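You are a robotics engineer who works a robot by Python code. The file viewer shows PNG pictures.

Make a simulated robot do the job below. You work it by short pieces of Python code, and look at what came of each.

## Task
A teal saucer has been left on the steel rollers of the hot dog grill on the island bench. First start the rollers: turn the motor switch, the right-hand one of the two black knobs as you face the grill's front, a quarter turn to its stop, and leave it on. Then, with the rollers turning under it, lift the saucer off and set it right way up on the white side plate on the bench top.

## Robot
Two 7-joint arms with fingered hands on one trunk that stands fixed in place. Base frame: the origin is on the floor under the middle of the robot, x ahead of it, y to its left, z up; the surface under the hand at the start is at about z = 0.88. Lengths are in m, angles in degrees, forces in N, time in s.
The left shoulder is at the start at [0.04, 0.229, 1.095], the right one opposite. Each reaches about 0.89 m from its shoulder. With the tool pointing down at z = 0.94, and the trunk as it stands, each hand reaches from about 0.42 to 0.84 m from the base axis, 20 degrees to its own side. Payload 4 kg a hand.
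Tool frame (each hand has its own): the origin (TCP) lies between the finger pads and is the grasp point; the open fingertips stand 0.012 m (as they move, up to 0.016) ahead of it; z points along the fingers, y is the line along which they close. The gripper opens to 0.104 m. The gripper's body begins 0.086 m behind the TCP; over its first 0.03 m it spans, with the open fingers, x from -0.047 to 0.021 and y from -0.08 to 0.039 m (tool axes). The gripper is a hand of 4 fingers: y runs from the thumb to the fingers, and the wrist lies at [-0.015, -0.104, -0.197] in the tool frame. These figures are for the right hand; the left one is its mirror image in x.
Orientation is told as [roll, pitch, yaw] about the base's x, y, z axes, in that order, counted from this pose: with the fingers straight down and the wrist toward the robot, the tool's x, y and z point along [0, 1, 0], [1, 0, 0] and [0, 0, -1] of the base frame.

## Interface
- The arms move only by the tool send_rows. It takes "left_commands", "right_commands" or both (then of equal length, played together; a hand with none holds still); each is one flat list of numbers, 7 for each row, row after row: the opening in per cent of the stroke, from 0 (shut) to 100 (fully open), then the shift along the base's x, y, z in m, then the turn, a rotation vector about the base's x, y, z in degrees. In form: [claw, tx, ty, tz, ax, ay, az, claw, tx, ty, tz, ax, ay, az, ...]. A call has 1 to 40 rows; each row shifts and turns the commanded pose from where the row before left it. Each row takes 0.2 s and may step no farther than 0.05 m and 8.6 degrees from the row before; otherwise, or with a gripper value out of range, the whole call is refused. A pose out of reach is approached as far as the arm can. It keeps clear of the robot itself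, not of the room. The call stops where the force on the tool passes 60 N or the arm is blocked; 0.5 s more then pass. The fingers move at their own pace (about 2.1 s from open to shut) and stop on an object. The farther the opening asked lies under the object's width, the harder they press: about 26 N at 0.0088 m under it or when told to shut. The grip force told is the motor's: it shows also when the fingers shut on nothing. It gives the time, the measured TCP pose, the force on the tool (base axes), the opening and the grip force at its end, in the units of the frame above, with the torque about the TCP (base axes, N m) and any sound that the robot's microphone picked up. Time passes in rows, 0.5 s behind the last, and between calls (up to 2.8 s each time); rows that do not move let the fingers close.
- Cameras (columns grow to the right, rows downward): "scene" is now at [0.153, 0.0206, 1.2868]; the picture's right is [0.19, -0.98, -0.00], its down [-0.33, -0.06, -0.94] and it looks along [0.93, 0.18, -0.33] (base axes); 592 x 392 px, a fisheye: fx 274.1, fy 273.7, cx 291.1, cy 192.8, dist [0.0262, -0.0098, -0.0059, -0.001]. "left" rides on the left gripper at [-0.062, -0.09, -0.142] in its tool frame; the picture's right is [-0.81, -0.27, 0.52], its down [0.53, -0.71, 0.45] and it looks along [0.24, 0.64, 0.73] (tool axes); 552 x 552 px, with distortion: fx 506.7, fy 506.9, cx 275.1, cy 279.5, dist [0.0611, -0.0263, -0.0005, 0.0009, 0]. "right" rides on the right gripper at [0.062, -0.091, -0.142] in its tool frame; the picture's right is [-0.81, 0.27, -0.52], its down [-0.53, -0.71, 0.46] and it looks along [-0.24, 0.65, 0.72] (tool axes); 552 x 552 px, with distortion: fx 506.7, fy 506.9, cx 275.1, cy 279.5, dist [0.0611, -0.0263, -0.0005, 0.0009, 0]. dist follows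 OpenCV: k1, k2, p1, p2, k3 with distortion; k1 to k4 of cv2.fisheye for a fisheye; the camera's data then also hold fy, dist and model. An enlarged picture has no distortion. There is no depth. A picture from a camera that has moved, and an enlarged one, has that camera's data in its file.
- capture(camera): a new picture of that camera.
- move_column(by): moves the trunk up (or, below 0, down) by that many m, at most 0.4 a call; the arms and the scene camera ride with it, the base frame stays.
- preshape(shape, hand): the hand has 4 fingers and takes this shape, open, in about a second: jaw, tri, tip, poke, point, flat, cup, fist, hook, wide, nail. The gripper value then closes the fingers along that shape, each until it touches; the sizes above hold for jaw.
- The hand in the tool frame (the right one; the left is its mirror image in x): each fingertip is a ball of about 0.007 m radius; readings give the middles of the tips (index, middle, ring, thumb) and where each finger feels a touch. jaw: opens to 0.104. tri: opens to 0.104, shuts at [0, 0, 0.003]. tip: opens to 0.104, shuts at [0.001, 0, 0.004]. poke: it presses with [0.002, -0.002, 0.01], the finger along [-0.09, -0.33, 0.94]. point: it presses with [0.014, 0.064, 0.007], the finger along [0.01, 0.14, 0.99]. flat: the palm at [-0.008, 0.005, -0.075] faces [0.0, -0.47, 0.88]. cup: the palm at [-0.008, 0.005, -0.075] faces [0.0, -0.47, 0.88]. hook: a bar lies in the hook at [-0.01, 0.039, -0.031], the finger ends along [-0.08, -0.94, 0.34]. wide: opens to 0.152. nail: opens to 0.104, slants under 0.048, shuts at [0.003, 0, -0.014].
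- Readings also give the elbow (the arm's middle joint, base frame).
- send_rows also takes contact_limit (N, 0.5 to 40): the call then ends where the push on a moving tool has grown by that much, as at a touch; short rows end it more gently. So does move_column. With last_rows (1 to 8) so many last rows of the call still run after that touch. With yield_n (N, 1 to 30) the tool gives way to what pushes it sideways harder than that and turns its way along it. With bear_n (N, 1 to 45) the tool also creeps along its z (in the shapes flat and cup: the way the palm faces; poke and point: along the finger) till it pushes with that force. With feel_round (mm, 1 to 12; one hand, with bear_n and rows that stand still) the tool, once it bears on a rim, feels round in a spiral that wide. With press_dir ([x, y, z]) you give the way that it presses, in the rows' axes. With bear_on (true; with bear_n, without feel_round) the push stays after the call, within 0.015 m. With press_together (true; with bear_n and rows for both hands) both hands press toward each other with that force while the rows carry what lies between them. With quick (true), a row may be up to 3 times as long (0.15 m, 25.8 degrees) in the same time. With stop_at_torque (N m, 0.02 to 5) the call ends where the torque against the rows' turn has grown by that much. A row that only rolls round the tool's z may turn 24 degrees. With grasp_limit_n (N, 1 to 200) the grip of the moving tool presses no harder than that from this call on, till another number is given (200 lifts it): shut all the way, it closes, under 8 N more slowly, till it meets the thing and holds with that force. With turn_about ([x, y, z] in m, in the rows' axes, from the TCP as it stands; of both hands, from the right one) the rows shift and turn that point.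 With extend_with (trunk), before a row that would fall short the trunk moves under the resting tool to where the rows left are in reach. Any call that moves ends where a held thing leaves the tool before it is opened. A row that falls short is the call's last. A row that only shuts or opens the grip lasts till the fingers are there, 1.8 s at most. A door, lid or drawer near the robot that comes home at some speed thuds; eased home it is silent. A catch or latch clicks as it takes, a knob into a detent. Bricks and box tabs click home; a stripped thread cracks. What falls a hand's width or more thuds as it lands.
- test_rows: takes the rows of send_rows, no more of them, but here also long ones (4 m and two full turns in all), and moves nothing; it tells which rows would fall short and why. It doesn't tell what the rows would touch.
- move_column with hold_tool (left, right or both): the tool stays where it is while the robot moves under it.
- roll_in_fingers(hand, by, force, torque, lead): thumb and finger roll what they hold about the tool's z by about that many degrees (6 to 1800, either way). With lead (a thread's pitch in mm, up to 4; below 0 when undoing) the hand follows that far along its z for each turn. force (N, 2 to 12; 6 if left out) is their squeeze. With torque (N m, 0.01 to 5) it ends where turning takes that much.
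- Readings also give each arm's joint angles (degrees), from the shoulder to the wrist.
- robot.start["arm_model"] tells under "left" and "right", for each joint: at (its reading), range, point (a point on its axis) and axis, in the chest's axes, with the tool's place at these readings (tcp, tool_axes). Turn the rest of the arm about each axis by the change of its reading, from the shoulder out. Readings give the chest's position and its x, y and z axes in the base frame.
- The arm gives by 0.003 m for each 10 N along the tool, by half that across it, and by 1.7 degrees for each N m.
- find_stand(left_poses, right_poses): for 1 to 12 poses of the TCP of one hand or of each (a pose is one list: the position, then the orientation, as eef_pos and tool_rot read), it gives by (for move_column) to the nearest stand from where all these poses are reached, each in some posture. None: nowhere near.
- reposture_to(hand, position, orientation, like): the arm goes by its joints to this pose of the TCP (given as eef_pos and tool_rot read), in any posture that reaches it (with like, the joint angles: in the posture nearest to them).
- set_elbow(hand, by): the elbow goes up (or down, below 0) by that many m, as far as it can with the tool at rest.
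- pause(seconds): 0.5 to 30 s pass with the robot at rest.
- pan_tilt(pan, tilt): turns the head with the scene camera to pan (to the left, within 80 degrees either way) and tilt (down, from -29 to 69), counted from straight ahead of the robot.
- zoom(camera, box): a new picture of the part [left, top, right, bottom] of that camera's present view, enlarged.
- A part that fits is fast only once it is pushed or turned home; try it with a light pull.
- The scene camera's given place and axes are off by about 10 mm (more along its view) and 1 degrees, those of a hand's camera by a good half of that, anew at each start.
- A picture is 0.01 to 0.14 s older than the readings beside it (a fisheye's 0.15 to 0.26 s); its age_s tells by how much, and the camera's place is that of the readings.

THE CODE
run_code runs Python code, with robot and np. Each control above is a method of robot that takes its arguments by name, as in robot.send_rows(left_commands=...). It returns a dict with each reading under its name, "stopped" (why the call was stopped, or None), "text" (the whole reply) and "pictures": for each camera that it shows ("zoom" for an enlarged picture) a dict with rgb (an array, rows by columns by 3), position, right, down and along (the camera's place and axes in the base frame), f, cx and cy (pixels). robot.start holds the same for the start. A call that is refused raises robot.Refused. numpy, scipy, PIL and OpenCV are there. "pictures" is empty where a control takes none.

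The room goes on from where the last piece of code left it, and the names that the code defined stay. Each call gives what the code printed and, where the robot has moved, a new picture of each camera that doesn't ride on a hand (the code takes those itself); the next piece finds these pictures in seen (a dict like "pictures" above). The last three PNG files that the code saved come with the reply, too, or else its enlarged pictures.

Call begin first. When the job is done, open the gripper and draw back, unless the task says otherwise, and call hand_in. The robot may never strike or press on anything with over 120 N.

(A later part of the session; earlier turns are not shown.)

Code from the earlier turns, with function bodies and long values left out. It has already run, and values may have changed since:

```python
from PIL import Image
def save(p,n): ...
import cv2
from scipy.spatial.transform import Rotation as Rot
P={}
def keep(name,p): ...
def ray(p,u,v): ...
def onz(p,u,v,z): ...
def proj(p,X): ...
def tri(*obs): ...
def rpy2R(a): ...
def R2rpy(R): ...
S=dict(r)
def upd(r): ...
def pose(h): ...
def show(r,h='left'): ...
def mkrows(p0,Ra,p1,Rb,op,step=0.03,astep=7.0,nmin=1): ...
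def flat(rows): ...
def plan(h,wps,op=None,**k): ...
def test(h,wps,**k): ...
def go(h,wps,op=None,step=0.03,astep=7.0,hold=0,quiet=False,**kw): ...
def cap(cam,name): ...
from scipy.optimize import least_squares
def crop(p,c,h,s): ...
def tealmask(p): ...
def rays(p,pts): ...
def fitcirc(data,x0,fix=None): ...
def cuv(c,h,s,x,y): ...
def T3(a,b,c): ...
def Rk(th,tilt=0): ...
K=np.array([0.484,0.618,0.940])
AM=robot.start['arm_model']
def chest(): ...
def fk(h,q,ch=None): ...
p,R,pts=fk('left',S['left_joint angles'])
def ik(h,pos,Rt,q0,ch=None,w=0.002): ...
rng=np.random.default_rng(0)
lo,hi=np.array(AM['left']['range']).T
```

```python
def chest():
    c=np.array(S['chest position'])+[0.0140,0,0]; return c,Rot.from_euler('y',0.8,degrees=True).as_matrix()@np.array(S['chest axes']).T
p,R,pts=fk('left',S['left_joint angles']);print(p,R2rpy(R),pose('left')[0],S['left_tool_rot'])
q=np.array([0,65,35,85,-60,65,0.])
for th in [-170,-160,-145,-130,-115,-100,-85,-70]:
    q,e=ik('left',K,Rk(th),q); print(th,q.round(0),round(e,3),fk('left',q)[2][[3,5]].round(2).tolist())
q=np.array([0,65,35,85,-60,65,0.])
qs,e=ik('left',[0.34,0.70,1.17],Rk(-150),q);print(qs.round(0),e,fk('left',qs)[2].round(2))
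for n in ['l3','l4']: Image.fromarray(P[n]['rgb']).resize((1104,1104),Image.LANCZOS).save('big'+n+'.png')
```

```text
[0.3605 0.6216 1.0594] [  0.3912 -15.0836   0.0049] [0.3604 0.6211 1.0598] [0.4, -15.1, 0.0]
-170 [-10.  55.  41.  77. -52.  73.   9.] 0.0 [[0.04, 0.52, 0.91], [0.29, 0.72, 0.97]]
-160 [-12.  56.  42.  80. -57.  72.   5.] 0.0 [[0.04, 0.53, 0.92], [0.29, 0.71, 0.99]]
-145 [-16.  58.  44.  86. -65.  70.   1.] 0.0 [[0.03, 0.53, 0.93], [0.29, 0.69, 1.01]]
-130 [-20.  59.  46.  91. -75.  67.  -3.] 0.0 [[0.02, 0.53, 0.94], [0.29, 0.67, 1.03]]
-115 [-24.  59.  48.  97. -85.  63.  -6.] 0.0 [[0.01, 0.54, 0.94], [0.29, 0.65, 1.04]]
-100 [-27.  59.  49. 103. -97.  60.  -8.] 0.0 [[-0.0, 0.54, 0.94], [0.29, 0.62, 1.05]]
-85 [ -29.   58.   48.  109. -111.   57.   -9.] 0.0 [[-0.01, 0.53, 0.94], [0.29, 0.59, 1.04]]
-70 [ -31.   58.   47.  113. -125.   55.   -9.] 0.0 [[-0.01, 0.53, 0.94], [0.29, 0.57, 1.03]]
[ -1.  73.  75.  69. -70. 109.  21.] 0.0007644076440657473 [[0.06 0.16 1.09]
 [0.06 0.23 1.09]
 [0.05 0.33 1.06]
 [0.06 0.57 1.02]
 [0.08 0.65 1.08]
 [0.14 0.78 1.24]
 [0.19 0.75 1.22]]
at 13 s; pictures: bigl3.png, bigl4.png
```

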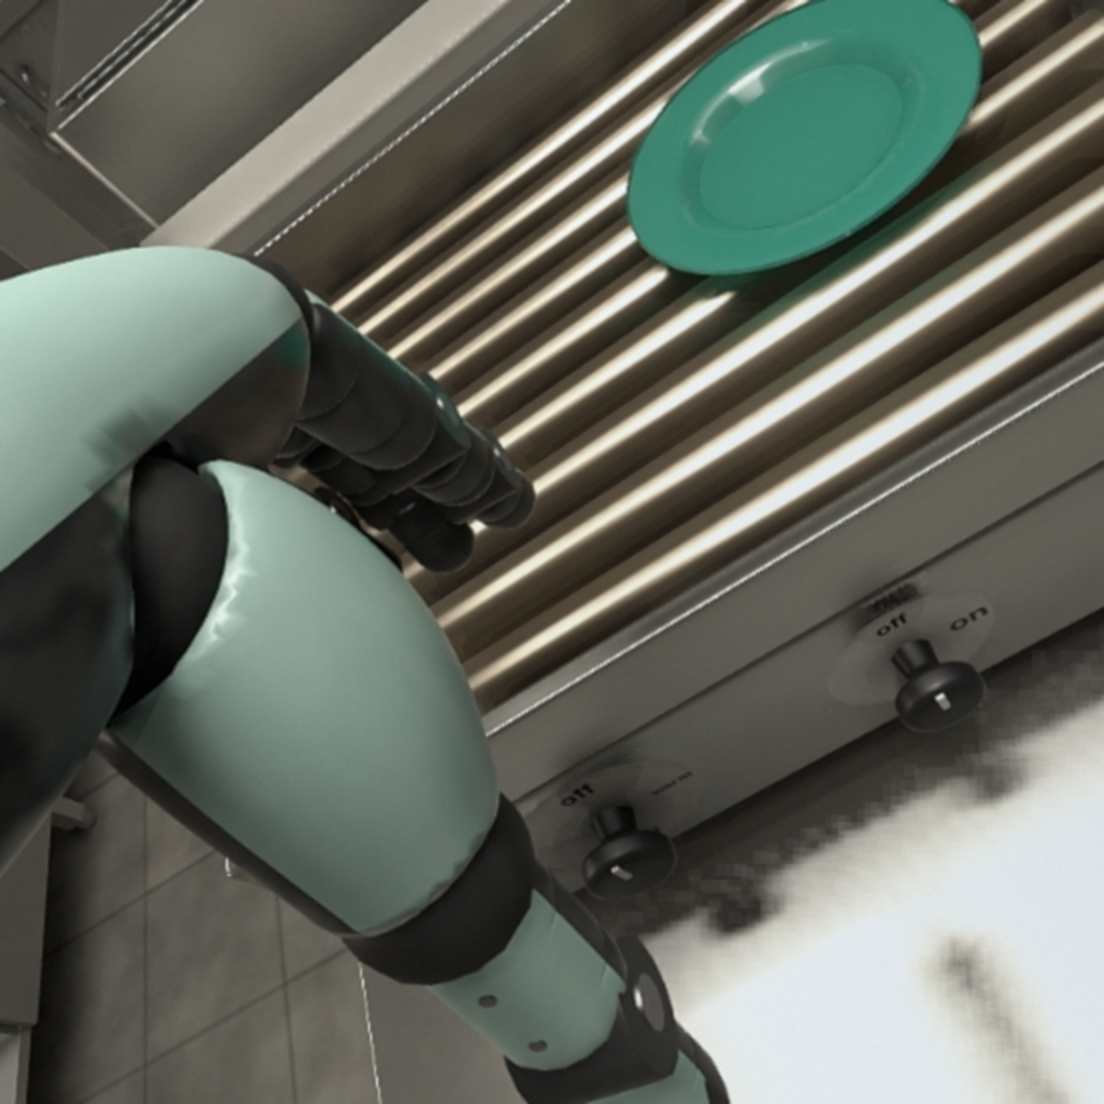

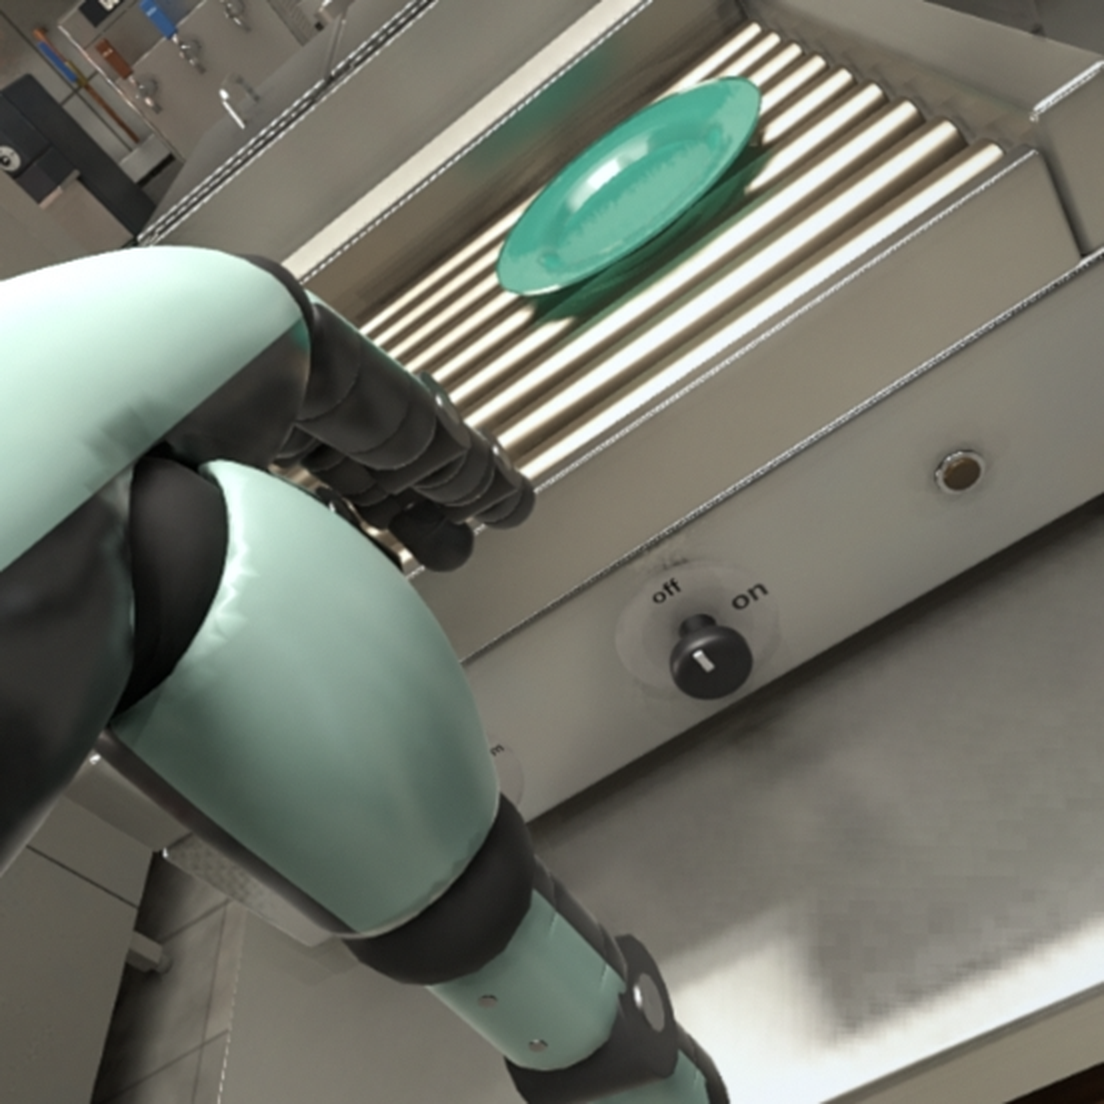

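```python
def Rt(th,al,thm=0):
    # closing axis across knob; tilt al (down) about closing axis at theta=0; then roll th about base x
    return Rot.from_euler('x',th,degrees=True).as_matrix()@Rot.from_euler('y',al,degrees=True).as_matrix()@Rk(0)
q0=np.array(S['left_joint angles'])
for al in [0,20,35,50]:
    print('alpha',al); q=q0.copy()
    for th in [45,30,15,0,-15,-30,-45,-60]:
        q,e=ik('left',K,Rt(th,al),q); print('  ',th,q.round(0),round(e,2),fk('left',q)[2][[3,5]].round(2).tolist())
for X in [(0.55,0.558),(0.65,0.558),(0.74,0.558)]:
    for yaw in [0,30,60,90]:
        for dz in [0,0.15]:
            c,Rc=chest()
            q,e=ik('left',[*X,1.03],rpy2R([0,0,yaw]),q0,ch=(c+[0,0,dz],Rc)); print(X,yaw,dz,q.round(0),round(e,2))
```

```text
alpha 0
   45 [-15.  31.  34. 102.  60.  14.  24.] 0.0 [[0.0, 0.42, 0.81], [0.29, 0.55, 0.86]]
   30 [ -2.  15.  45. 107.  52. -10.  30.] 0.0 [[0.06, 0.34, 0.77], [0.29, 0.54, 0.87]]
   15 [  9.   6.  53. 112.  39. -29.  42.] 0.0 [[0.12, 0.29, 0.76], [0.29, 0.52, 0.9]]
   0 [ 18.   1.  58. 116.  28. -44.  55.] 0.0 [[0.17, 0.26, 0.77], [0.29, 0.51, 0.93]]
   -15 [ 24.   0.  61. 118.  21. -59.  66.] 0.0 [[0.21, 0.26, 0.78], [0.29, 0.51, 0.95]]
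   -30 [ 30.   1.  63. 119.  16. -73.  77.] 0.0 [[0.24, 0.26, 0.8], [0.29, 0.52, 0.98]]
   -45 [ 36.   3.  65. 118.  12. -86.  86.] 0.0 [[0.26, 0.28, 0.82], [0.29, 0.53, 1.0]]
   -60 [ 41.   6.  67. 116.  10. -98.  95.] 0.0 [[0.29, 0.29, 0.84], [0.29, 0.55, 1.02]]
alpha 20
   45 [ 27.  -6.  66. 114.  49. -38. -21.] 0.0 [[0.22, 0.22, 0.79], [0.29, 0.51, 0.9]]
   30 [ 37.  -9.  72. 118.  31. -50.  -5.] 0.0 [[0.27, 0.21, 0.82], [0.29, 0.5, 0.93]]
   15 [ 46.  -9.  76. 120.  17. -62.   7.] 0.0 [[0.3, 0.21, 0.85], [0.29, 0.5, 0.96]]
   0 [ 53.  -7.  78. 120.   6. -73.  18.] 0.0 [[0.33, 0.22, 0.89], [0.29, 0.51, 0.99]]
   -15 [ 59.  -4.  79. 118.  -4. -84.  27.] 0.0 [[0.35, 0.24, 0.92], [0.29, 0.53, 1.02]]
   -30 [ 64.   0.  80. 115. -12. -94.  36.] 0.0 [[0.37, 0.26, 0.95], [0.29, 0.55, 1.04]]
   -45 [  69.    4.   82.  110.  -19. -103.   43.] 0.0 [[0.37, 0.29, 0.97], [0.29, 0.58, 1.05]]
   -60 [  73.    9.   84.  105.  -25. -110.   51.] 0.0 [[0.38, 0.31, 1.0], [0.29, 0.61, 1.06]]
alpha 35
   45 [ 34. -11.  66. 119.  22. -38. -16.] 0.0 [[0.25, 0.19, 0.81], [0.31, 0.47, 0.94]]
   30 [ 45. -12.  71. 121.   8. -52.  -6.] 0.0 [[0.3, 0.18, 0.85], [0.31, 0.48, 0.98]]
   15 [ 54. -10.  74. 121.  -5. -66.   3.] 0.0 [[0.34, 0.2, 0.89], [0.31, 0.49, 1.01]]
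   0 [ 62.  -7.  76. 119. -15. -78.  10.] 0.0 [[0.36, 0.22, 0.93], [0.31, 0.51, 1.04]]
   -15 [ 68.  -2.  77. 115. -24. -88.  17.] 0.0 [[0.38, 0.25, 0.97], [0.31, 0.54, 1.06]]
   -30 [ 73.   3.  79. 109. -31. -98.  24.] 0.0 [[0.38, 0.28, 1.0], [0.31, 0.58, 1.08]]
   -45 [  78.    9.   82.  102.  -36. -106.   30.] 0.0 [[0.38, 0.31, 1.02], [0.31, 0.62, 1.09]]
   -60 [  81.   14.   85.   94.  -41. -113.   37.] 0.0 [[0.38, 0.35, 1.04], [0.31, 0.65, 1.08]]
alpha 50
   45 [ 42. -17.  65. 120.  -4. -35. -14.] 0.0 [[0.29, 0.16, 0.85], [0.35, 0.44, 0.97]]
   30 [ 54. -16.  70. 121. -16. -50.  -8.] 0.0 [[0.33, 0.16, 0.9], [0.35, 0.46, 1.01]]
   15 [ 64. -13.  73. 119. -27. -63.  -3.] 0.0 [[0.36, 0.18, 0.95], [0.35, 0.48, 1.05]]
   0 [ 72.  -8.  76. 115. -36. -75.   2.] 0.0 [[0.38, 0.21, 0.99], [0.35, 0.51, 1.08]]
   -15 [ 79.  -2.  78. 109. -45. -86.   7.] 0.0 [[0.39, 0.25, 1.03], [0.35, 0.55, 1.1]]
   -30 [ 84.   5.  80. 100. -51. -95.  13.] 0.0 [[0.39, 0.29, 1.06], [0.35, 0.6, 1.11]]
   -45 [  87.   12.   84.   91.  -56. -103.   20.] 0.0 [[0.39, 0.33, 1.08], [0.35, 0.64, 1.11]]
   -60 [  90.   19.   88.   81.  -59. -110.   27.] 0.0 [[0.37, 0.37, 1.09], [0.35, 0.69, 1.1]]
(0.55, 0.558) 0 0 [-39. 103.  51.  82.  97. -64.   3.] 0.0
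(0.55, 0.558) 0 0.15 [ 30.  46.  15.  87.  47. -91. -12.] 0.0
(0.55, 0.558) 30 0 [  54.   47.    4.   90.   27. -111.   15.] 0.0
(0.55, 0.558) 30 0.15 [ 30.  42.  12.  95.  25. -96.  17.] 0.0
(0.55, 0.558) 60 0 [  64.   58.  -24.   89.   31. -114.   54.] 0.01
(0.55, 0.558) 60 0.15 [  35.   38.    6.   94.    4. -106.   41.] 0.0
(0.55, 0.558) 90 0 [ 103.   62.  -85.   80.   54. -114.   94.] 0.01
(0.55, 0.558) 90 0.15 [  53.   56.  -35.   85.   27. -114.   90.] 0.01
(0.65, 0.558) 0 0 [ 74.  38.   1.  55.  29. -97. -22.] 0.0
(0.65, 0.558) 0 0.15 [ 53.  37.   7.  61.  33. -85. -22.] 0.0
(0.65, 0.558) 30 0 [ 70.  36.  -1.  65.  13. -99.   8.] 0.0
(0.65, 0.558) 30 0.15 [ 49.  34.   5.  70.  14. -87.  11.] 0.0
(0.65, 0.558) 60 0 [  73.   32.   -6.   61.   -5. -104.   33.] 0.0
(0.65, 0.558) 60 0.15 [ 53.  30.  -1.  67.  -5. -94.  39.] 0.0
(0.65, 0.558) 90 0 [  82.   27.  -13.   43.  -18. -109.   59.] 0.0
(0.65, 0.558) 90 0.15 [  63.   26.   -7.   51.  -17. -102.   66.] 0.0
(0.74, 0.558) 0 0 [ 98.  31. -11.  11.  25. -71. -30.] 1.67
(0.74, 0.558) 0 0.15 [ 83.  31.  -9.  11.  32. -60. -34.] 0.82
(0.74, 0.558) 30 0 [ 98.  28. -22.  11.  16. -69.   6.] 0.34
(0.74, 0.558) 30 0.15 [ 74.  27.  -0.  29.   4. -67.   6.] 0.01
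(0.74, 0.558) 60 0 [ 98.  23. -23.  11.  -3. -75.  40.] 1.15
(0.74, 0.558) 60 0.15 [ 84.  24. -23.  11.   0. -66.  46.] 0.27
(0.74, 0.558) 90 0 [ 99.  22. -53.  11.  16. -85.  72.] 3.75
(0.74, 0.558) 90 0.15 [ 84.  21. -30.  11.  -4. -77.  77.] 2.98
at 13 s; pictures: none, as the robot has not moved
```

```python
upd(robot.pan_tilt(pan=0,tilt=25))
test('right',[([0.52,-0.10,1.10],[0,0,0]),([0.44,-0.14,1.08],[0,0,0]),([0.38,-0.36,1.12],[0,0,0])])
go('right',[([0.52,-0.12,1.08],[0,0,0])]); cap('right','r1')
go('right',[([0.44,-0.17,1.08],[0,0,0])]); cap('right','r2')
```

```text
18 rows: every row is in reach
right fingertips at the last pose, as now bent (base frame): [[0.436, -0.354, 1.117], [0.437, -0.371, 1.116], [0.437, -0.388, 1.12], [0.319, -0.36, 1.118]]
t 16.6 stopped None
  eef_pos [0.5182, -0.1206, 1.0807]
  tool_rot [0.0, -0.3, 0.0]
  wrist_force [0.0, -0.4, 1.2]
  ft_torque [0.02, 0.0, 0.02]
  opening 0.1038
  grip_force 0.0
  joint angles [109.8, 39.9, -80.2, 113.7, -103.5, 93.6, -107.9]
  elbow [0.3044, -0.4266, 1.1994]
  >> right joints allow a turn about the tool's z of: [140.0, -50.0]
t 18.0 stopped None
  eef_pos [0.4395, -0.1684, 1.0793]
  tool_rot [0.1, 0.0, 0.1]
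  wrist_force [0.1, -0.4, -0.5]
  ft_torque [-0.01, 0.01, 0.01]
  opening 0.1038
  grip_force 0.0
  joint angles [111.5, 51.8, -75.9, 129.5, -97.0, 97.2, -103.9]
  elbow [0.2569, -0.4818, 1.1906]
  >> right joints allow a turn about the tool's z of: [310.0, -50.0]
at 18 s; pictures: scene, r1.png, r2.png
```

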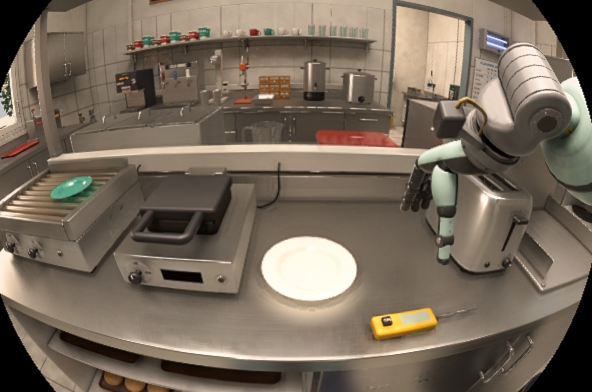

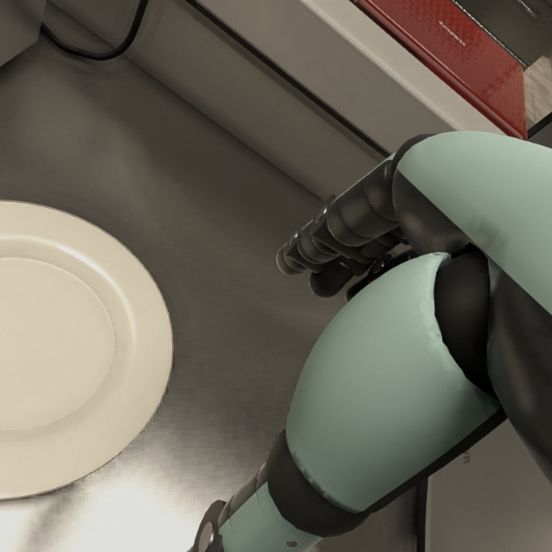

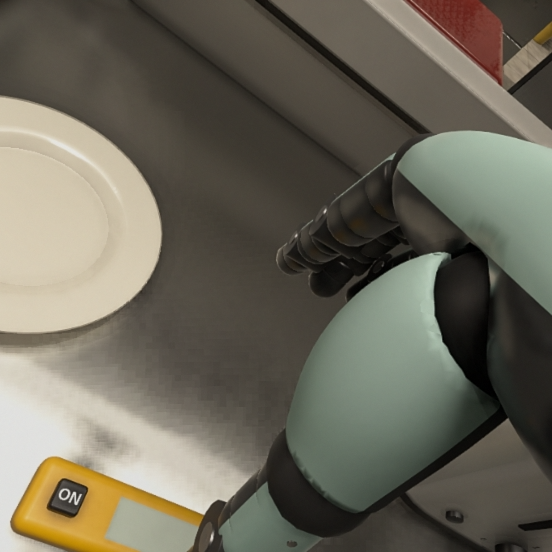

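```python
go('right',[([0.47,-0.06,1.08],[0,0,0])],quiet=True); cap('right','r3')
go('right',[([0.46,-0.14,1.02],[0,-15,35])],quiet=True); cap('right','r4')
go('right',[([0.42,-0.20,1.12],[0,-10,20]),([0.38,-0.36,1.10],[0,0,10])])
```

```text
t 23.7 stopped None
  eef_pos [0.3804, -0.359, 1.098]
  tool_rot [0.3, 0.1, 10.2]
  wrist_force [-0.5, 0.3, 0.6]
  ft_torque [-0.05, -0.02, 0.02]
  opening 0.1038
  grip_force 0.1
  joint angles [108.6, 88.1, -65.7, 128.1, -82.1, 90.8, -147.7]
  elbow [0.0731, -0.5721, 1.1194]
  >> right joints allow a turn about the tool's z of: [140.0, -20.0]
at 24 s; pictures: scene, r3.png, r4.png
```

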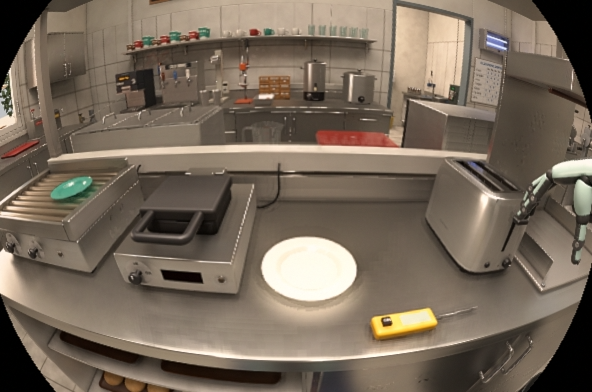

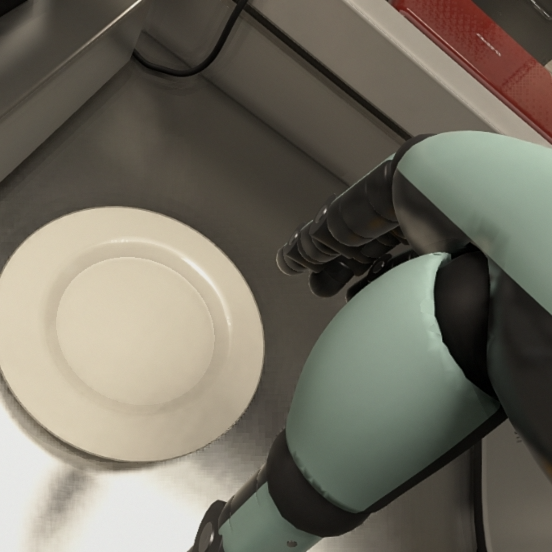

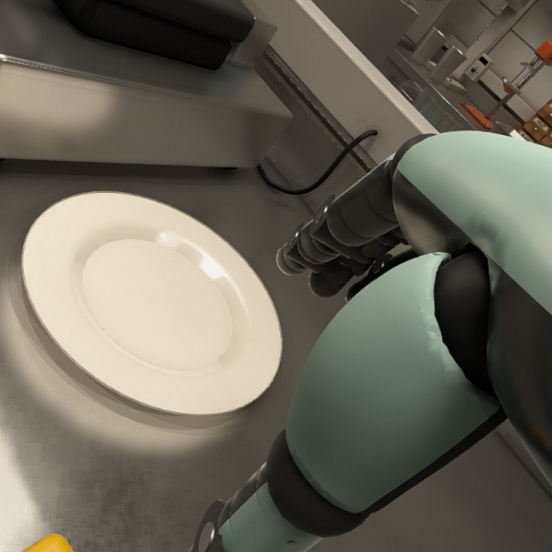

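```python
from scipy.ndimage import map_coordinates, gaussian_filter
def circ(x,n=120):
    a=np.linspace(0,2*np.pi,n,endpoint=False); return np.stack([x[0]+x[3]*np.cos(a),x[1]+x[3]*np.sin(a),np.full(n,x[2])],1)
def overlay(p,curves,s=2,box=None):
    im=cv2.resize(p['rgb'],None,fx=s,fy=s,interpolation=cv2.INTER_CUBIC).copy()
    for X,col in curves:
        for u,v in proj(p,X): cv2.circle(im,(int(round((u+.5)*s-.5)),int(round((v+.5)*s-.5))),1,col,-1)
    if box: im=im[box[1]*s:box[3]*s,box[0]*s:box[2]*s]
    return im
def edgepts(p,x,w=5,chan=None,thr=6):
    uv=proj(p,circ(x)); t=np.roll(uv,-1,0)-np.roll(uv,1,0); n=np.stack([t[:,1],-t[:,0]],1); n/=np.linalg.norm(n,axis=1)[:,None]
    c=uv.mean(0); n*=np.sign(((uv-c)*n).sum(1))[:,None]
    img=p['rgb'].astype(float); g=img.mean(2) if chan is None else chan(img); g=gaussian_filter(g,0.6)
    s=np.arange(-w,w+.01,0.25); out=[]
    H,W_=g.shape
    for a,b in zip(uv,n):
        if not(w+1<a[0]<W_-w-2 and w+1<a[1]<H-w-2): continue
        pr=map_coordinates(g,[a[1]+s*b[1],a[0]+s*b[0]],order=1); d=-(pr[4:]-pr[:-4]); i=d.argmax()
        if d[i]>thr and 0<i<len(d)-1: out.append(a+s[i+2]*b)
    return np.array(out)
rim={'r1':[(0,200),(100,228),(173,345),(120,455),(20,497)],'r2':[(0,97),(100,136),(161,235),(110,313),(20,332)],'r3':[(110,207),(200,235),(264,340),(220,433),(130,461),(30,415),(20,248)],'r4':[(100,192),(200,222),(282,345),(210,413),(100,383),(22,260)]}
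x,e=fitcirc([rays(P[n],v) for n,v in rim.items()],[0.58,-0.04,0.9,0.1]);print(x,e)
x,e=fitcirc([rays(P[n],edgepts(P[n],x)) for n in rim],x);print('rim',x,e); PLrim=x
fl={'r1':[(10,257),(80,280),(113,340),(80,407),(10,429)],'r2':[(10,147),(75,172),(108,228),(75,275),(20,286)],'r3':[(125,257),(185,277),(214,333),(180,393),(135,406),(56,325)],'r4':[(125,239),(190,260),(232,330),(185,369),(120,346),(83,275)]}
xf,e=fitcirc([rays(P[n],v) for n,v in fl.items()],[0.58,-0.04,0.89,0.06]);print('floor',xf,e)
Image.fromarray(np.hstack([overlay(P[n],[(circ(x),(255,0,0)),(circ(xf),(0,0,255))],box=(0,170,320,490)) for n in ['r3','r4']])).save('a.png')
```

```text
[ 0.5717 -0.0276  0.8951  0.0972] 0.0008291076341975512
rim [ 0.5725 -0.0278  0.8948  0.0973] 0.0007005915887241185
floor [ 0.5733 -0.0274  0.8826  0.0586] 0.0008975012269640224
at 24 s; pictures: a.png
```

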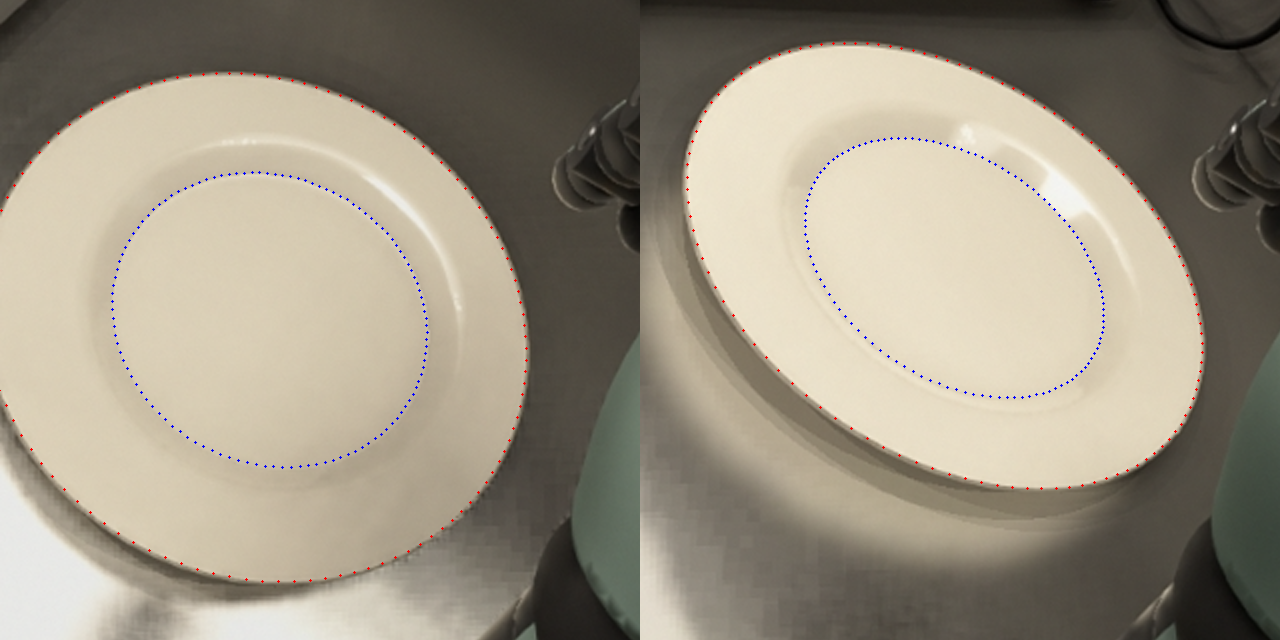

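```python
go('left',[([0.36,0.58,1.03],[0,-15,0])],quiet=True)
r=upd(robot.move_column(by=0.15)); show(r); print(r['chest position'],r['right_eef_pos'])
upd(robot.pan_tilt(pan=42,tilt=30))
r=upd(robot.preshape(shape='wide',hand='left')); show(r); print(r['left_fingertips'])
test('left',[([0.55,0.52,1.15],[0,0,50])])
go('left',[([0.55,0.52,1.15],[0,0,50])]); cap('left','l5')
for op in [100,90,80,70]:
    r=go('left',[(None,None)],op=op,hold=2,quiet=True); print(op,r['left_opening'],r['left_fingertips'])
```

```text
t 27.4 stopped None
  eef_pos [0.3606, 0.579, 1.1809]
  tool_rot [0.0, -14.9, 0.0]
  wrist_force [-0.6, -0.2, 0.1]
  ft_torque [-0.03, -0.05, 0.01]
  opening 0.1036
  grip_force 0.1
  joint angles [-1.5, 55.6, 63.4, 114.6, 73.8, -101.6, -6.7]
  elbow [0.0482, 0.5269, 1.0694]
[0.016, -0.0008, 1.2445] [0.3805, -0.3592, 1.2485]
t 29.8 stopped None
  eef_pos [0.3593, 0.5802, 1.1821]
  tool_rot [0.0, -14.9, 0.0]
  wrist_force [0.2, -0.1, -0.2]
  ft_torque [0.04, 0.02, 0.0]
  opening 0.1498
  grip_force 0.1
  joint angles [-1.4, 55.7, 63.3, 114.6, 73.9, -101.6, -6.6]
  elbow [0.0477, 0.5259, 1.075]
[[-0.006, 0.0826, -0.014], [0.0113, 0.0805, -0.0109], [0.028, 0.0793, -0.0133], [0.0013, -0.0831, -0.0154]]
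8 rows: every row is in reach
left fingertips at the last pose, as now bent (base frame): [[0.608, 0.578, 1.164], [0.594, 0.589, 1.161], [0.58, 0.598, 1.163], [0.497, 0.457, 1.165]]
t 32.5 stopped None
  eef_pos [0.5495, 0.5183, 1.1497]
  tool_rot [-0.3, -0.1, 49.7]
  wrist_force [0.4, -0.5, 0.3]
  ft_torque [-0.02, -0.04, -0.01]
  opening 0.1516
  grip_force 0.1
  joint angles [-25.4, 122.5, 19.1, 97.9, 80.2, -65.3, 80.0]
  elbow [0.1487, 0.5139, 1.4127]
  >> left joints allow a turn about the tool's z of: [130.0, -100.0]
100 0.1516 [[-0.0059, 0.0825, -0.0142], [0.0107, 0.0829, -0.0135], [0.0282, 0.0841, -0.017], [-0.0003, -0.0842, -0.0147]]
90 0.137 [[-0.0057, 0.0751, -0.0078], [0.0112, 0.0752, -0.0067], [0.0275, 0.0754, -0.0105], [0.0005, -0.0766, -0.0085]]
80 0.1218 [[-0.0064, 0.0681, -0.0017], [0.0105, 0.0683, -0.0008], [0.0266, 0.0675, -0.0045], [-0.0005, -0.0685, -0.0042]]
70 0.1059 [[-0.0054, 0.0596, 0.0027], [0.0109, 0.0604, 0.0043], [0.0276, 0.0609, -0.0006], [0.0002, -0.0605, 0.0009]]
at 38 s; pictures: scene, l5.png
```

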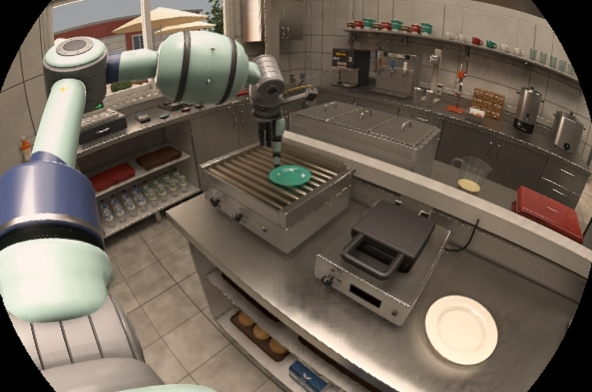

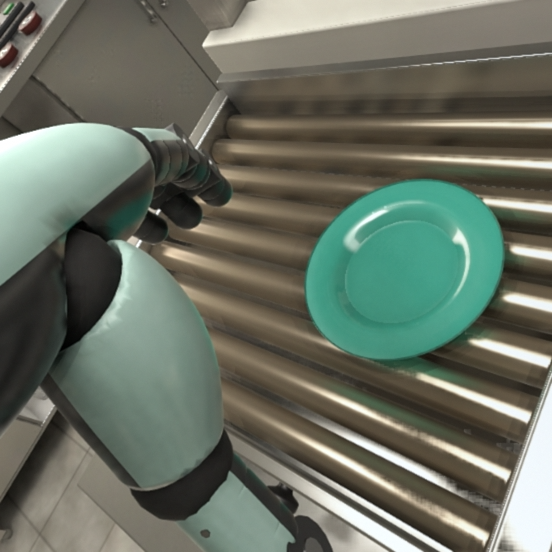

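```python
go('left',[([0.63,0.55,1.11],[0,0,55])],op=100); cap('left','l6')
go('left',[([0.62,0.53,1.15],[0,0,90])]); cap('left','l7')
go('left',[([0.50,0.50,1.12],[0,-25,75])]); cap('left','l8')
```

```text
t 39.7 stopped None
  eef_pos [0.6296, 0.55, 1.1097]
  tool_rot [0.2, 0.1, 55.2]
  wrist_force [-0.9, -0.1, -0.2]
  ft_torque [-0.04, -0.02, 0.0]
  opening 0.1517
  grip_force 0.1
  joint angles [-46.5, 132.0, 25.6, 74.9, 87.7, -58.1, 77.0]
  elbow [0.2323, 0.4744, 1.3922]
  >> left joints allow a turn about the tool's z of: [90.0, -40.0]
t 41.8 stopped None
  eef_pos [0.6213, 0.5317, 1.1503]
  tool_rot [0.2, -0.3, 90.2]
  wrist_force [0.7, -0.5, -0.7]
  ft_torque [0.0, -0.01, 0.01]
  opening 0.1517
  grip_force 0.1
  joint angles [-51.0, 142.1, 30.1, 63.4, 94.8, -83.0, 101.3]
  elbow [0.2759, 0.4293, 1.4017]
  >> left joints allow a turn about the tool's z of: [130.0, -20.0]
t 43.3 stopped None
  eef_pos [0.5026, 0.4985, 1.1198]
  tool_rot [-0.5, -25.0, 74.8]
  wrist_force [0.5, -0.2, -0.4]
  ft_torque [0.03, 0.01, -0.02]
  opening 0.1517
  grip_force 0.0
  joint angles [-33.7, 132.0, 17.7, 117.2, 59.5, -91.3, 131.4]
  elbow [0.1986, 0.48, 1.4276]
  >> left joints allow a turn about the tool's z of: [90.0, -60.0]
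at 43 s; pictures: scene, l6.png, l7.png, l8.png
```

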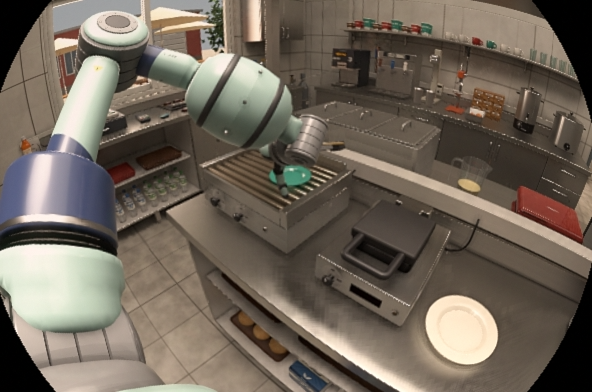

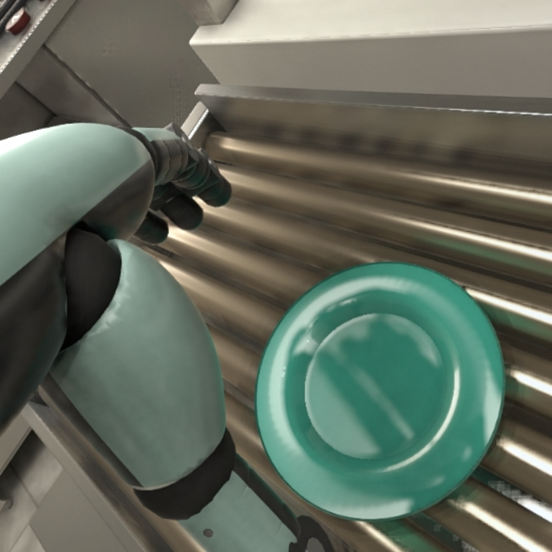

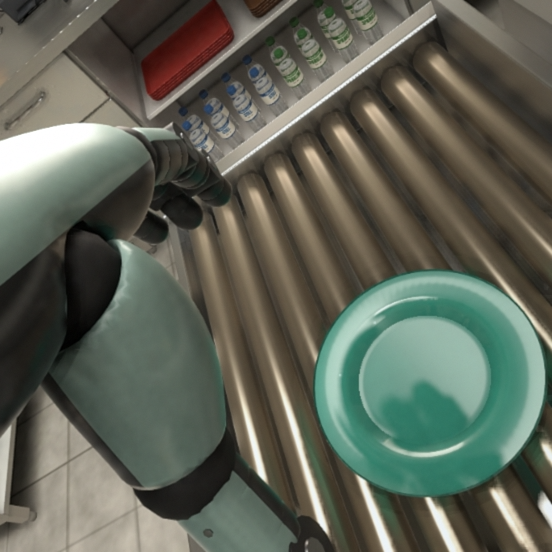

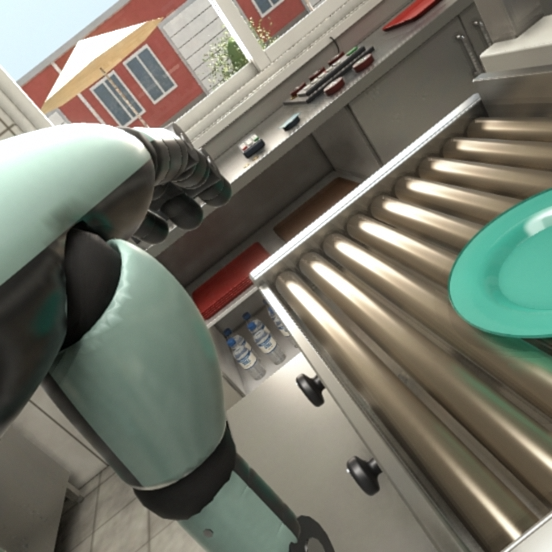

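```python
def corr(p,c):
    B=np.stack([p['right'],p['down'],p['along']],1); q=dict(p)
    B2=B@Rot.from_rotvec(c[3:6]).as_matrix()
    q['position']=np.array(p['position'])+B@c[:3]; q['right'],q['down'],q['along']=B2.T
    return q
chroma=lambda im:(im[...,1]-im[...,0])
def salient(p):
    im=p['rgb'].astype(float); m=((im[...,1]-im[...,0]>22)&(im[...,1]>60)).astype(np.uint8); return m
sx=np.array([0.6515,0.5584,1.033,0.0617])
views=['l1','l2','l3','l4','l5','l6','l7','l8']
E={}
for n in views:
    e=edgepts(P[n],sx,w=12,chan=chroma,thr=4)
    x1,_=fitcirc([rays(P[n],e)],sx,fix={2:1.033})
    E[n]=edgepts(P[n],x1,w=4,chan=chroma,thr=4); print(n,x1,len(E[n]))
PT={'knob':[('l1',*cuv((488,475),50,5,263,322)),('l3',*cuv((462,333),50,5,291,327)),('l4',*cuv((352,318),50,5,268,315)),('l8',363,475)],
 'off':[('l1',*cuv((488,475),50,5,143,145)),('l3',*cuv((462,333),50,5,171,148)),('l4',*cuv((352,318),50,5,158,139))],
 'on':[('l1',*cuv((488,475),50,5,332,108)),('l3',*cuv((462,333),50,5,363,133)),('l4',*cuv((352,318),50,5,364,150))],
 'marktop':[('l1',*cuv((488,475),50,5,264,347)),('l3',*cuv((462,333),50,5,289,325)),('l4',*cuv((352,318),50,5,234,292))],
 'lamp':[('l0',329.5,387.5),('l4',479.7,235.2)],
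 'backc':[('l0',220,46),('l1',427,3),('l2',405,39)]}
def camdirs(p,pts):
    B=np.stack([p['right'],p['down'],p['along']],1); return rays(p,pts)[1]@B
ED={n:camdirs(P[n],E[n]) for n in views}
names=list(PT)
def res(x):
    c=x[:6]; s=x[6:12]; out=[]
    for n in views:
        q=corr(P[n],c); B=np.stack([q['right'],q['down'],q['along']],1); D=ED[n]@B.T; o=q['position']
        nn=np.array([s[4],s[5],1]); t=((s[:3]-o)@nn)/(D@nn); X=o+D*t[:,None]
        rad=X-s[:3]; rr=np.linalg.norm(rad,axis=1); u=rad/rr[:,None]
        tg=np.cross(nn,u); m=np.cross(tg,D); m/=np.linalg.norm(m,axis=1)[:,None]
        out.append((rr-s[3])*abs((u*m).sum(1))/t*500*0.3)
    for i,k in enumerate(names):
        X=x[12+3*i:15+3*i]
        for n,u,v in PT[k]: out.append(proj(corr(P[n],c),X)[0]-[u,v])
    out.append(c[:3]/0.005); out.append(c[3:]/0.01)
    return np.concatenate(out)
x0=np.concatenate([np.zeros(6),sx,[0,0]]+[tri(*[(P[n],u,v) for n,u,v in PT[k]])[0] for k in names])
sol=least_squares(res,x0,loss='soft_l1',f_scale=0.5,x_scale=0.001)
x=sol.x; CL=x[:6].copy()
print('mount',x[:3],np.degrees(x[3:6])); print('saucer',x[6:12])
for i,k in enumerate(names): print(k,x[12+3*i:15+3*i])
print('rms before',np.sqrt(np.mean(res(x0)**2)),'after',np.sqrt(np.mean(sol.fun**2)))
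SX=x[6:10].copy()
ims=[overlay(corr(P[n],CL),[(circ(SX),(255,0,0))],s=1) for n in views]
Image.fromarray(np.vstack([np.hstack(ims[:4]),np.hstack(ims[4:])])).save('a.png')
```

```text
l1 [0.6503 0.5584 1.033  0.0622] 120
l2 [0.653  0.5587 1.033  0.0625] 120
l3 [0.6523 0.5571 1.033  0.0628] 96
l4 [0.6525 0.5565 1.033  0.0637] 117
l5 [0.6526 0.5621 1.033  0.0621] 120
l6 [0.6522 0.5615 1.033  0.0626] 117
l7 [0.6499 0.5635 1.033  0.0623] 112
l8 [0.6544 0.5623 1.033  0.0642] 54
mount [-0.001   0.0064  0.0002] [ 0.5638  0.0538 -0.5421]
saucer [ 0.6485  0.5602  1.0345  0.0615 -0.0274 -0.0029]
knob [0.4853 0.6196 0.9379]
off [0.5039 0.6198 0.9586]
on [0.5039 0.5983 0.938 ]
marktop [0.4799 0.6198 0.9492]
lamp [0.5035 0.5194 0.9378]
backc [0.8009 0.4647 1.0488]
rms before 0.9561620171783269 after 0.3094241942392201
at 43 s; pictures: none, as the robot has not moved
```

```python
Q={n:corr(P[n],CL) for n in P if n[0]=='l'}
keep('a',robot.zoom(camera='left',box=[230,60,552,382])['pictures']['zoom'])
Image.fromarray(np.hstack([overlay(Q[n],[(circ(SX),(255,0,0))],s=2) for n in ['l5','l8']])).save('b.png')
xf,e=fitcirc([rays(Q[n],v) for n,v in {'l2':[(388,231),(447,268),(410,331),(362,341),(329,298),(345,254)],'l5':[(410,221),(464,260),(435,313),(385,322),(345,278),(365,238)],'l6':[(378,314),(444,378),(375,459),(305,392)],'l7':[(428,317),(490,378),(425,444),(360,385)]}.items()],[0.65,0.56,1.02,0.035]);print('saucer floor',xf,e)
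```

```text
saucer floor [0.6487 0.5593 1.0273 0.0358] 0.0007039831757639087
at 43 s; pictures: a.png
```

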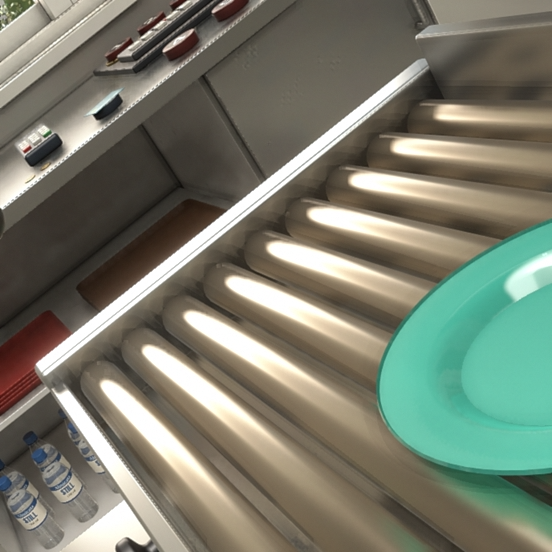

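View /workdir/runs/start0/b.png

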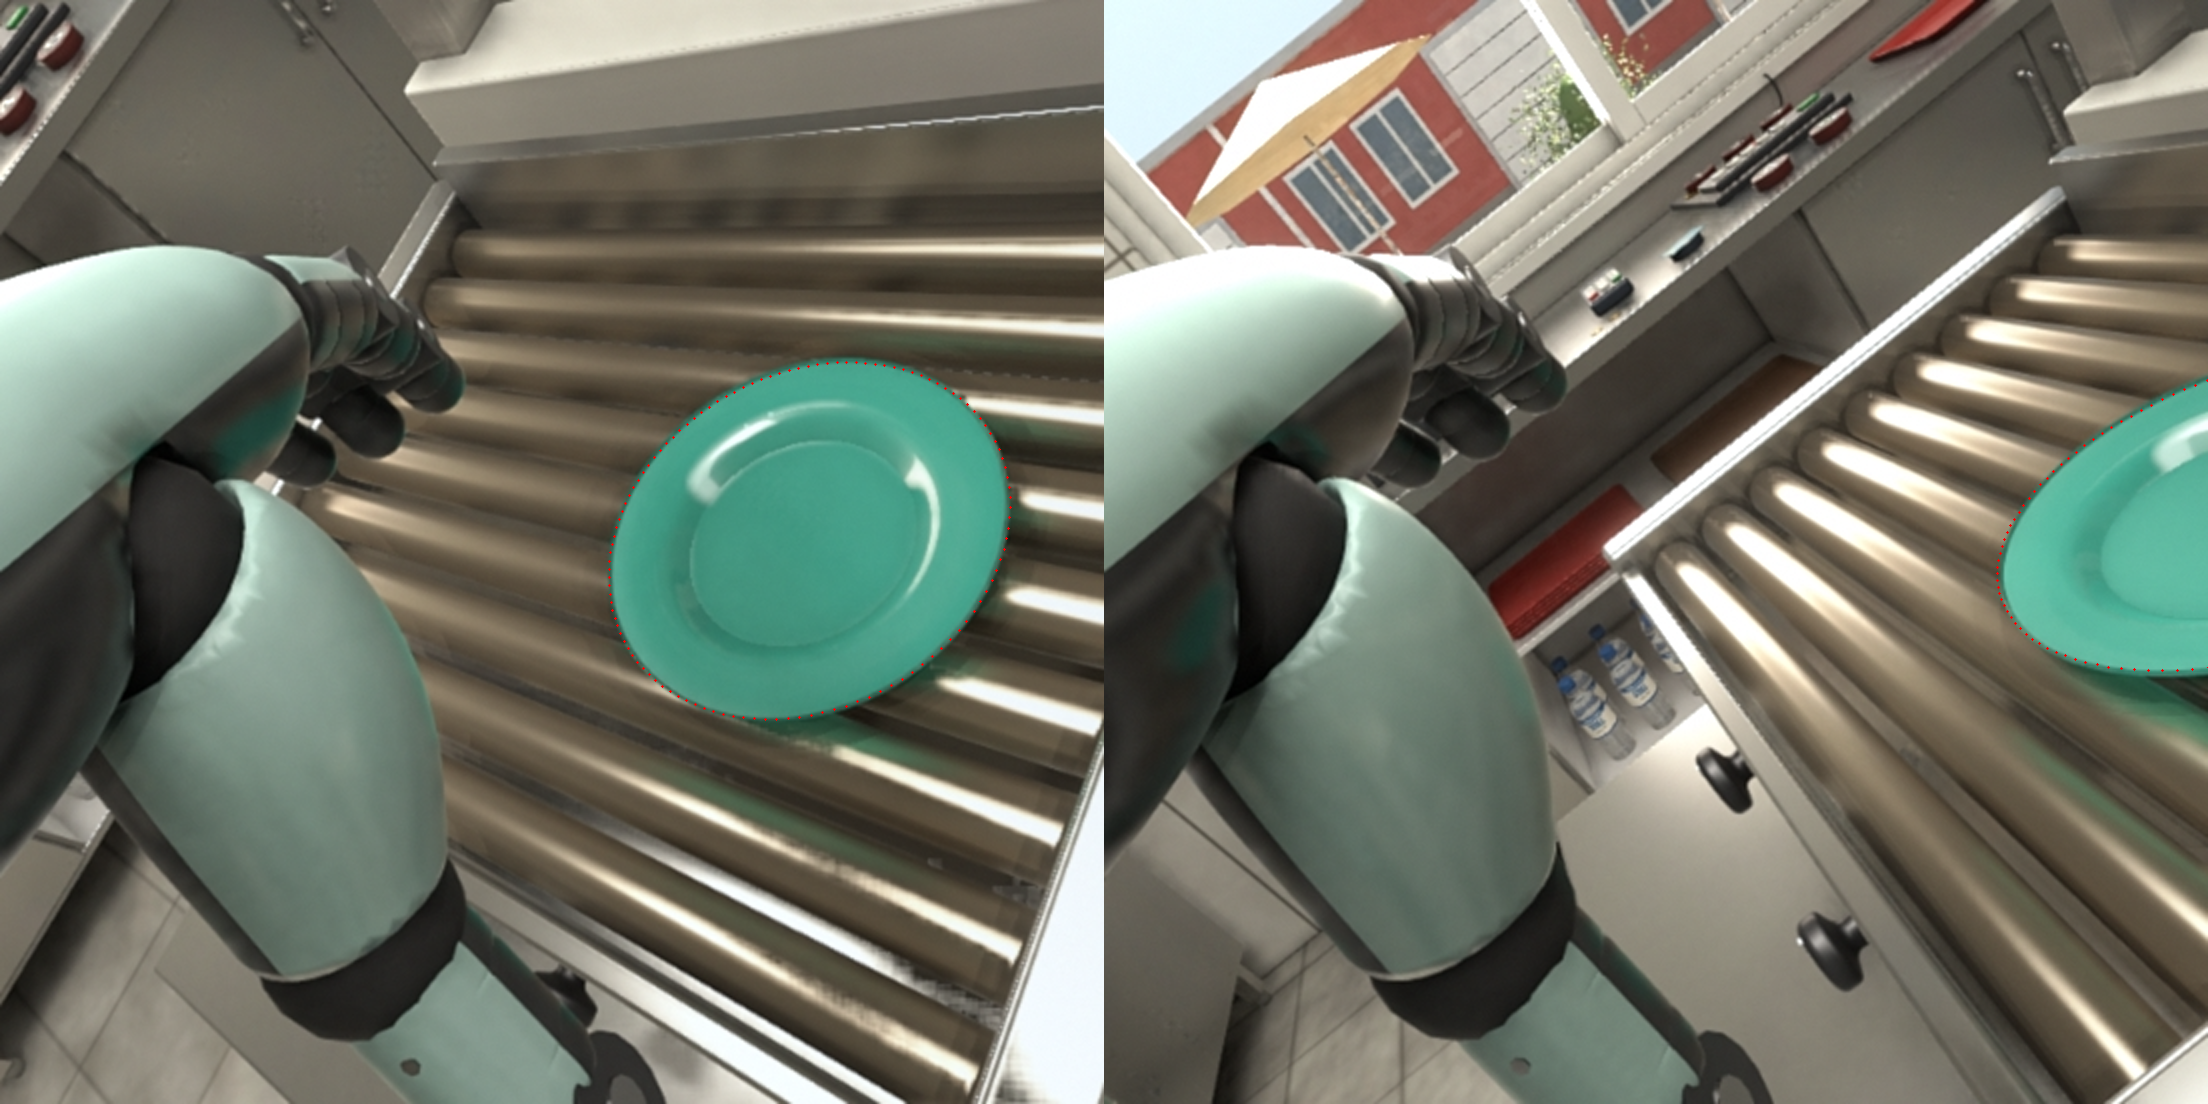

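```python
def tips(h='left'):
    p,R=pose(h); return p+np.array(S[h+'_fingertips'])@R.T
def drawtips(p,T,s=2,im=None):
    im=cv2.resize(p['rgb'],None,fx=s,fy=s,interpolation=cv2.INTER_CUBIC).copy() if im is None else im
    for t in T:
        u,v=proj(p,t)[0]; d=np.linalg.norm(t-p['position'])
        cv2.circle(im,(int((u+.5)*s),int((v+.5)*s)),int(0.007/d*p['f']*s),(255,0,0),1)
    return im
r=upd(robot.pause(seconds=0.5))
pp=cap('left','l9')
a=drawtips(pp,tips(),s=4)[500:1100,450:1050]; b=drawtips(corr(pp,CL),tips(),s=4)[500:1100,450:1050]
Image.fromarray(np.hstack([a,b])).save('c.png')
# lip top edges as lines along y: intersect in the xz-plane
def xzline(obs):
    A=[];b=[]
    for n,u,v in obs:
        o,d=ray(Q[n],u,v); m=np.array([d[2],-d[0]]); m/=np.linalg.norm(m); A.append(m); b.append(m@o[[0,2]])
    A=np.array(A);b=np.array(b); x=np.linalg.lstsq(A,b,rcond=None)[0]; return x,(A@x-b)
print('lip outer',xzline([('l4',400,157),('l4',300,225),('l3',400,268),('l3',300,331),('l8',(1800-1104)/2,800/2),('l8',(2000-1104)/2,1035/2)]))
print('left wall front corner',tri((Q['l8'],251.5,276),(corr(P['l4'],CL),47,379)))
print('right wall front inner corner',tri((Q['l0'],345,284),(Q['l4'],518,57)))
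print('right lip corner',tri((Q['l0'],346,297),(Q['l4'],517,75)))
```

```text
lip outer (array([0.5136, 1.0126]), array([ 0.0005,  0.0003,  0.0001, -0.0013, -0.0019,  0.0024]))
left wall front corner (array([0.5084, 0.8189, 1.0296]), [0.003, 0.003])
right wall front inner corner (array([0.5083, 0.4612, 1.0267]), [0.0006, 0.0006])
right lip corner (array([0.5055, 0.4655, 1.0194]), [0.0005, 0.0005])
at 44 s; pictures: scene, l9.png, c.png
```

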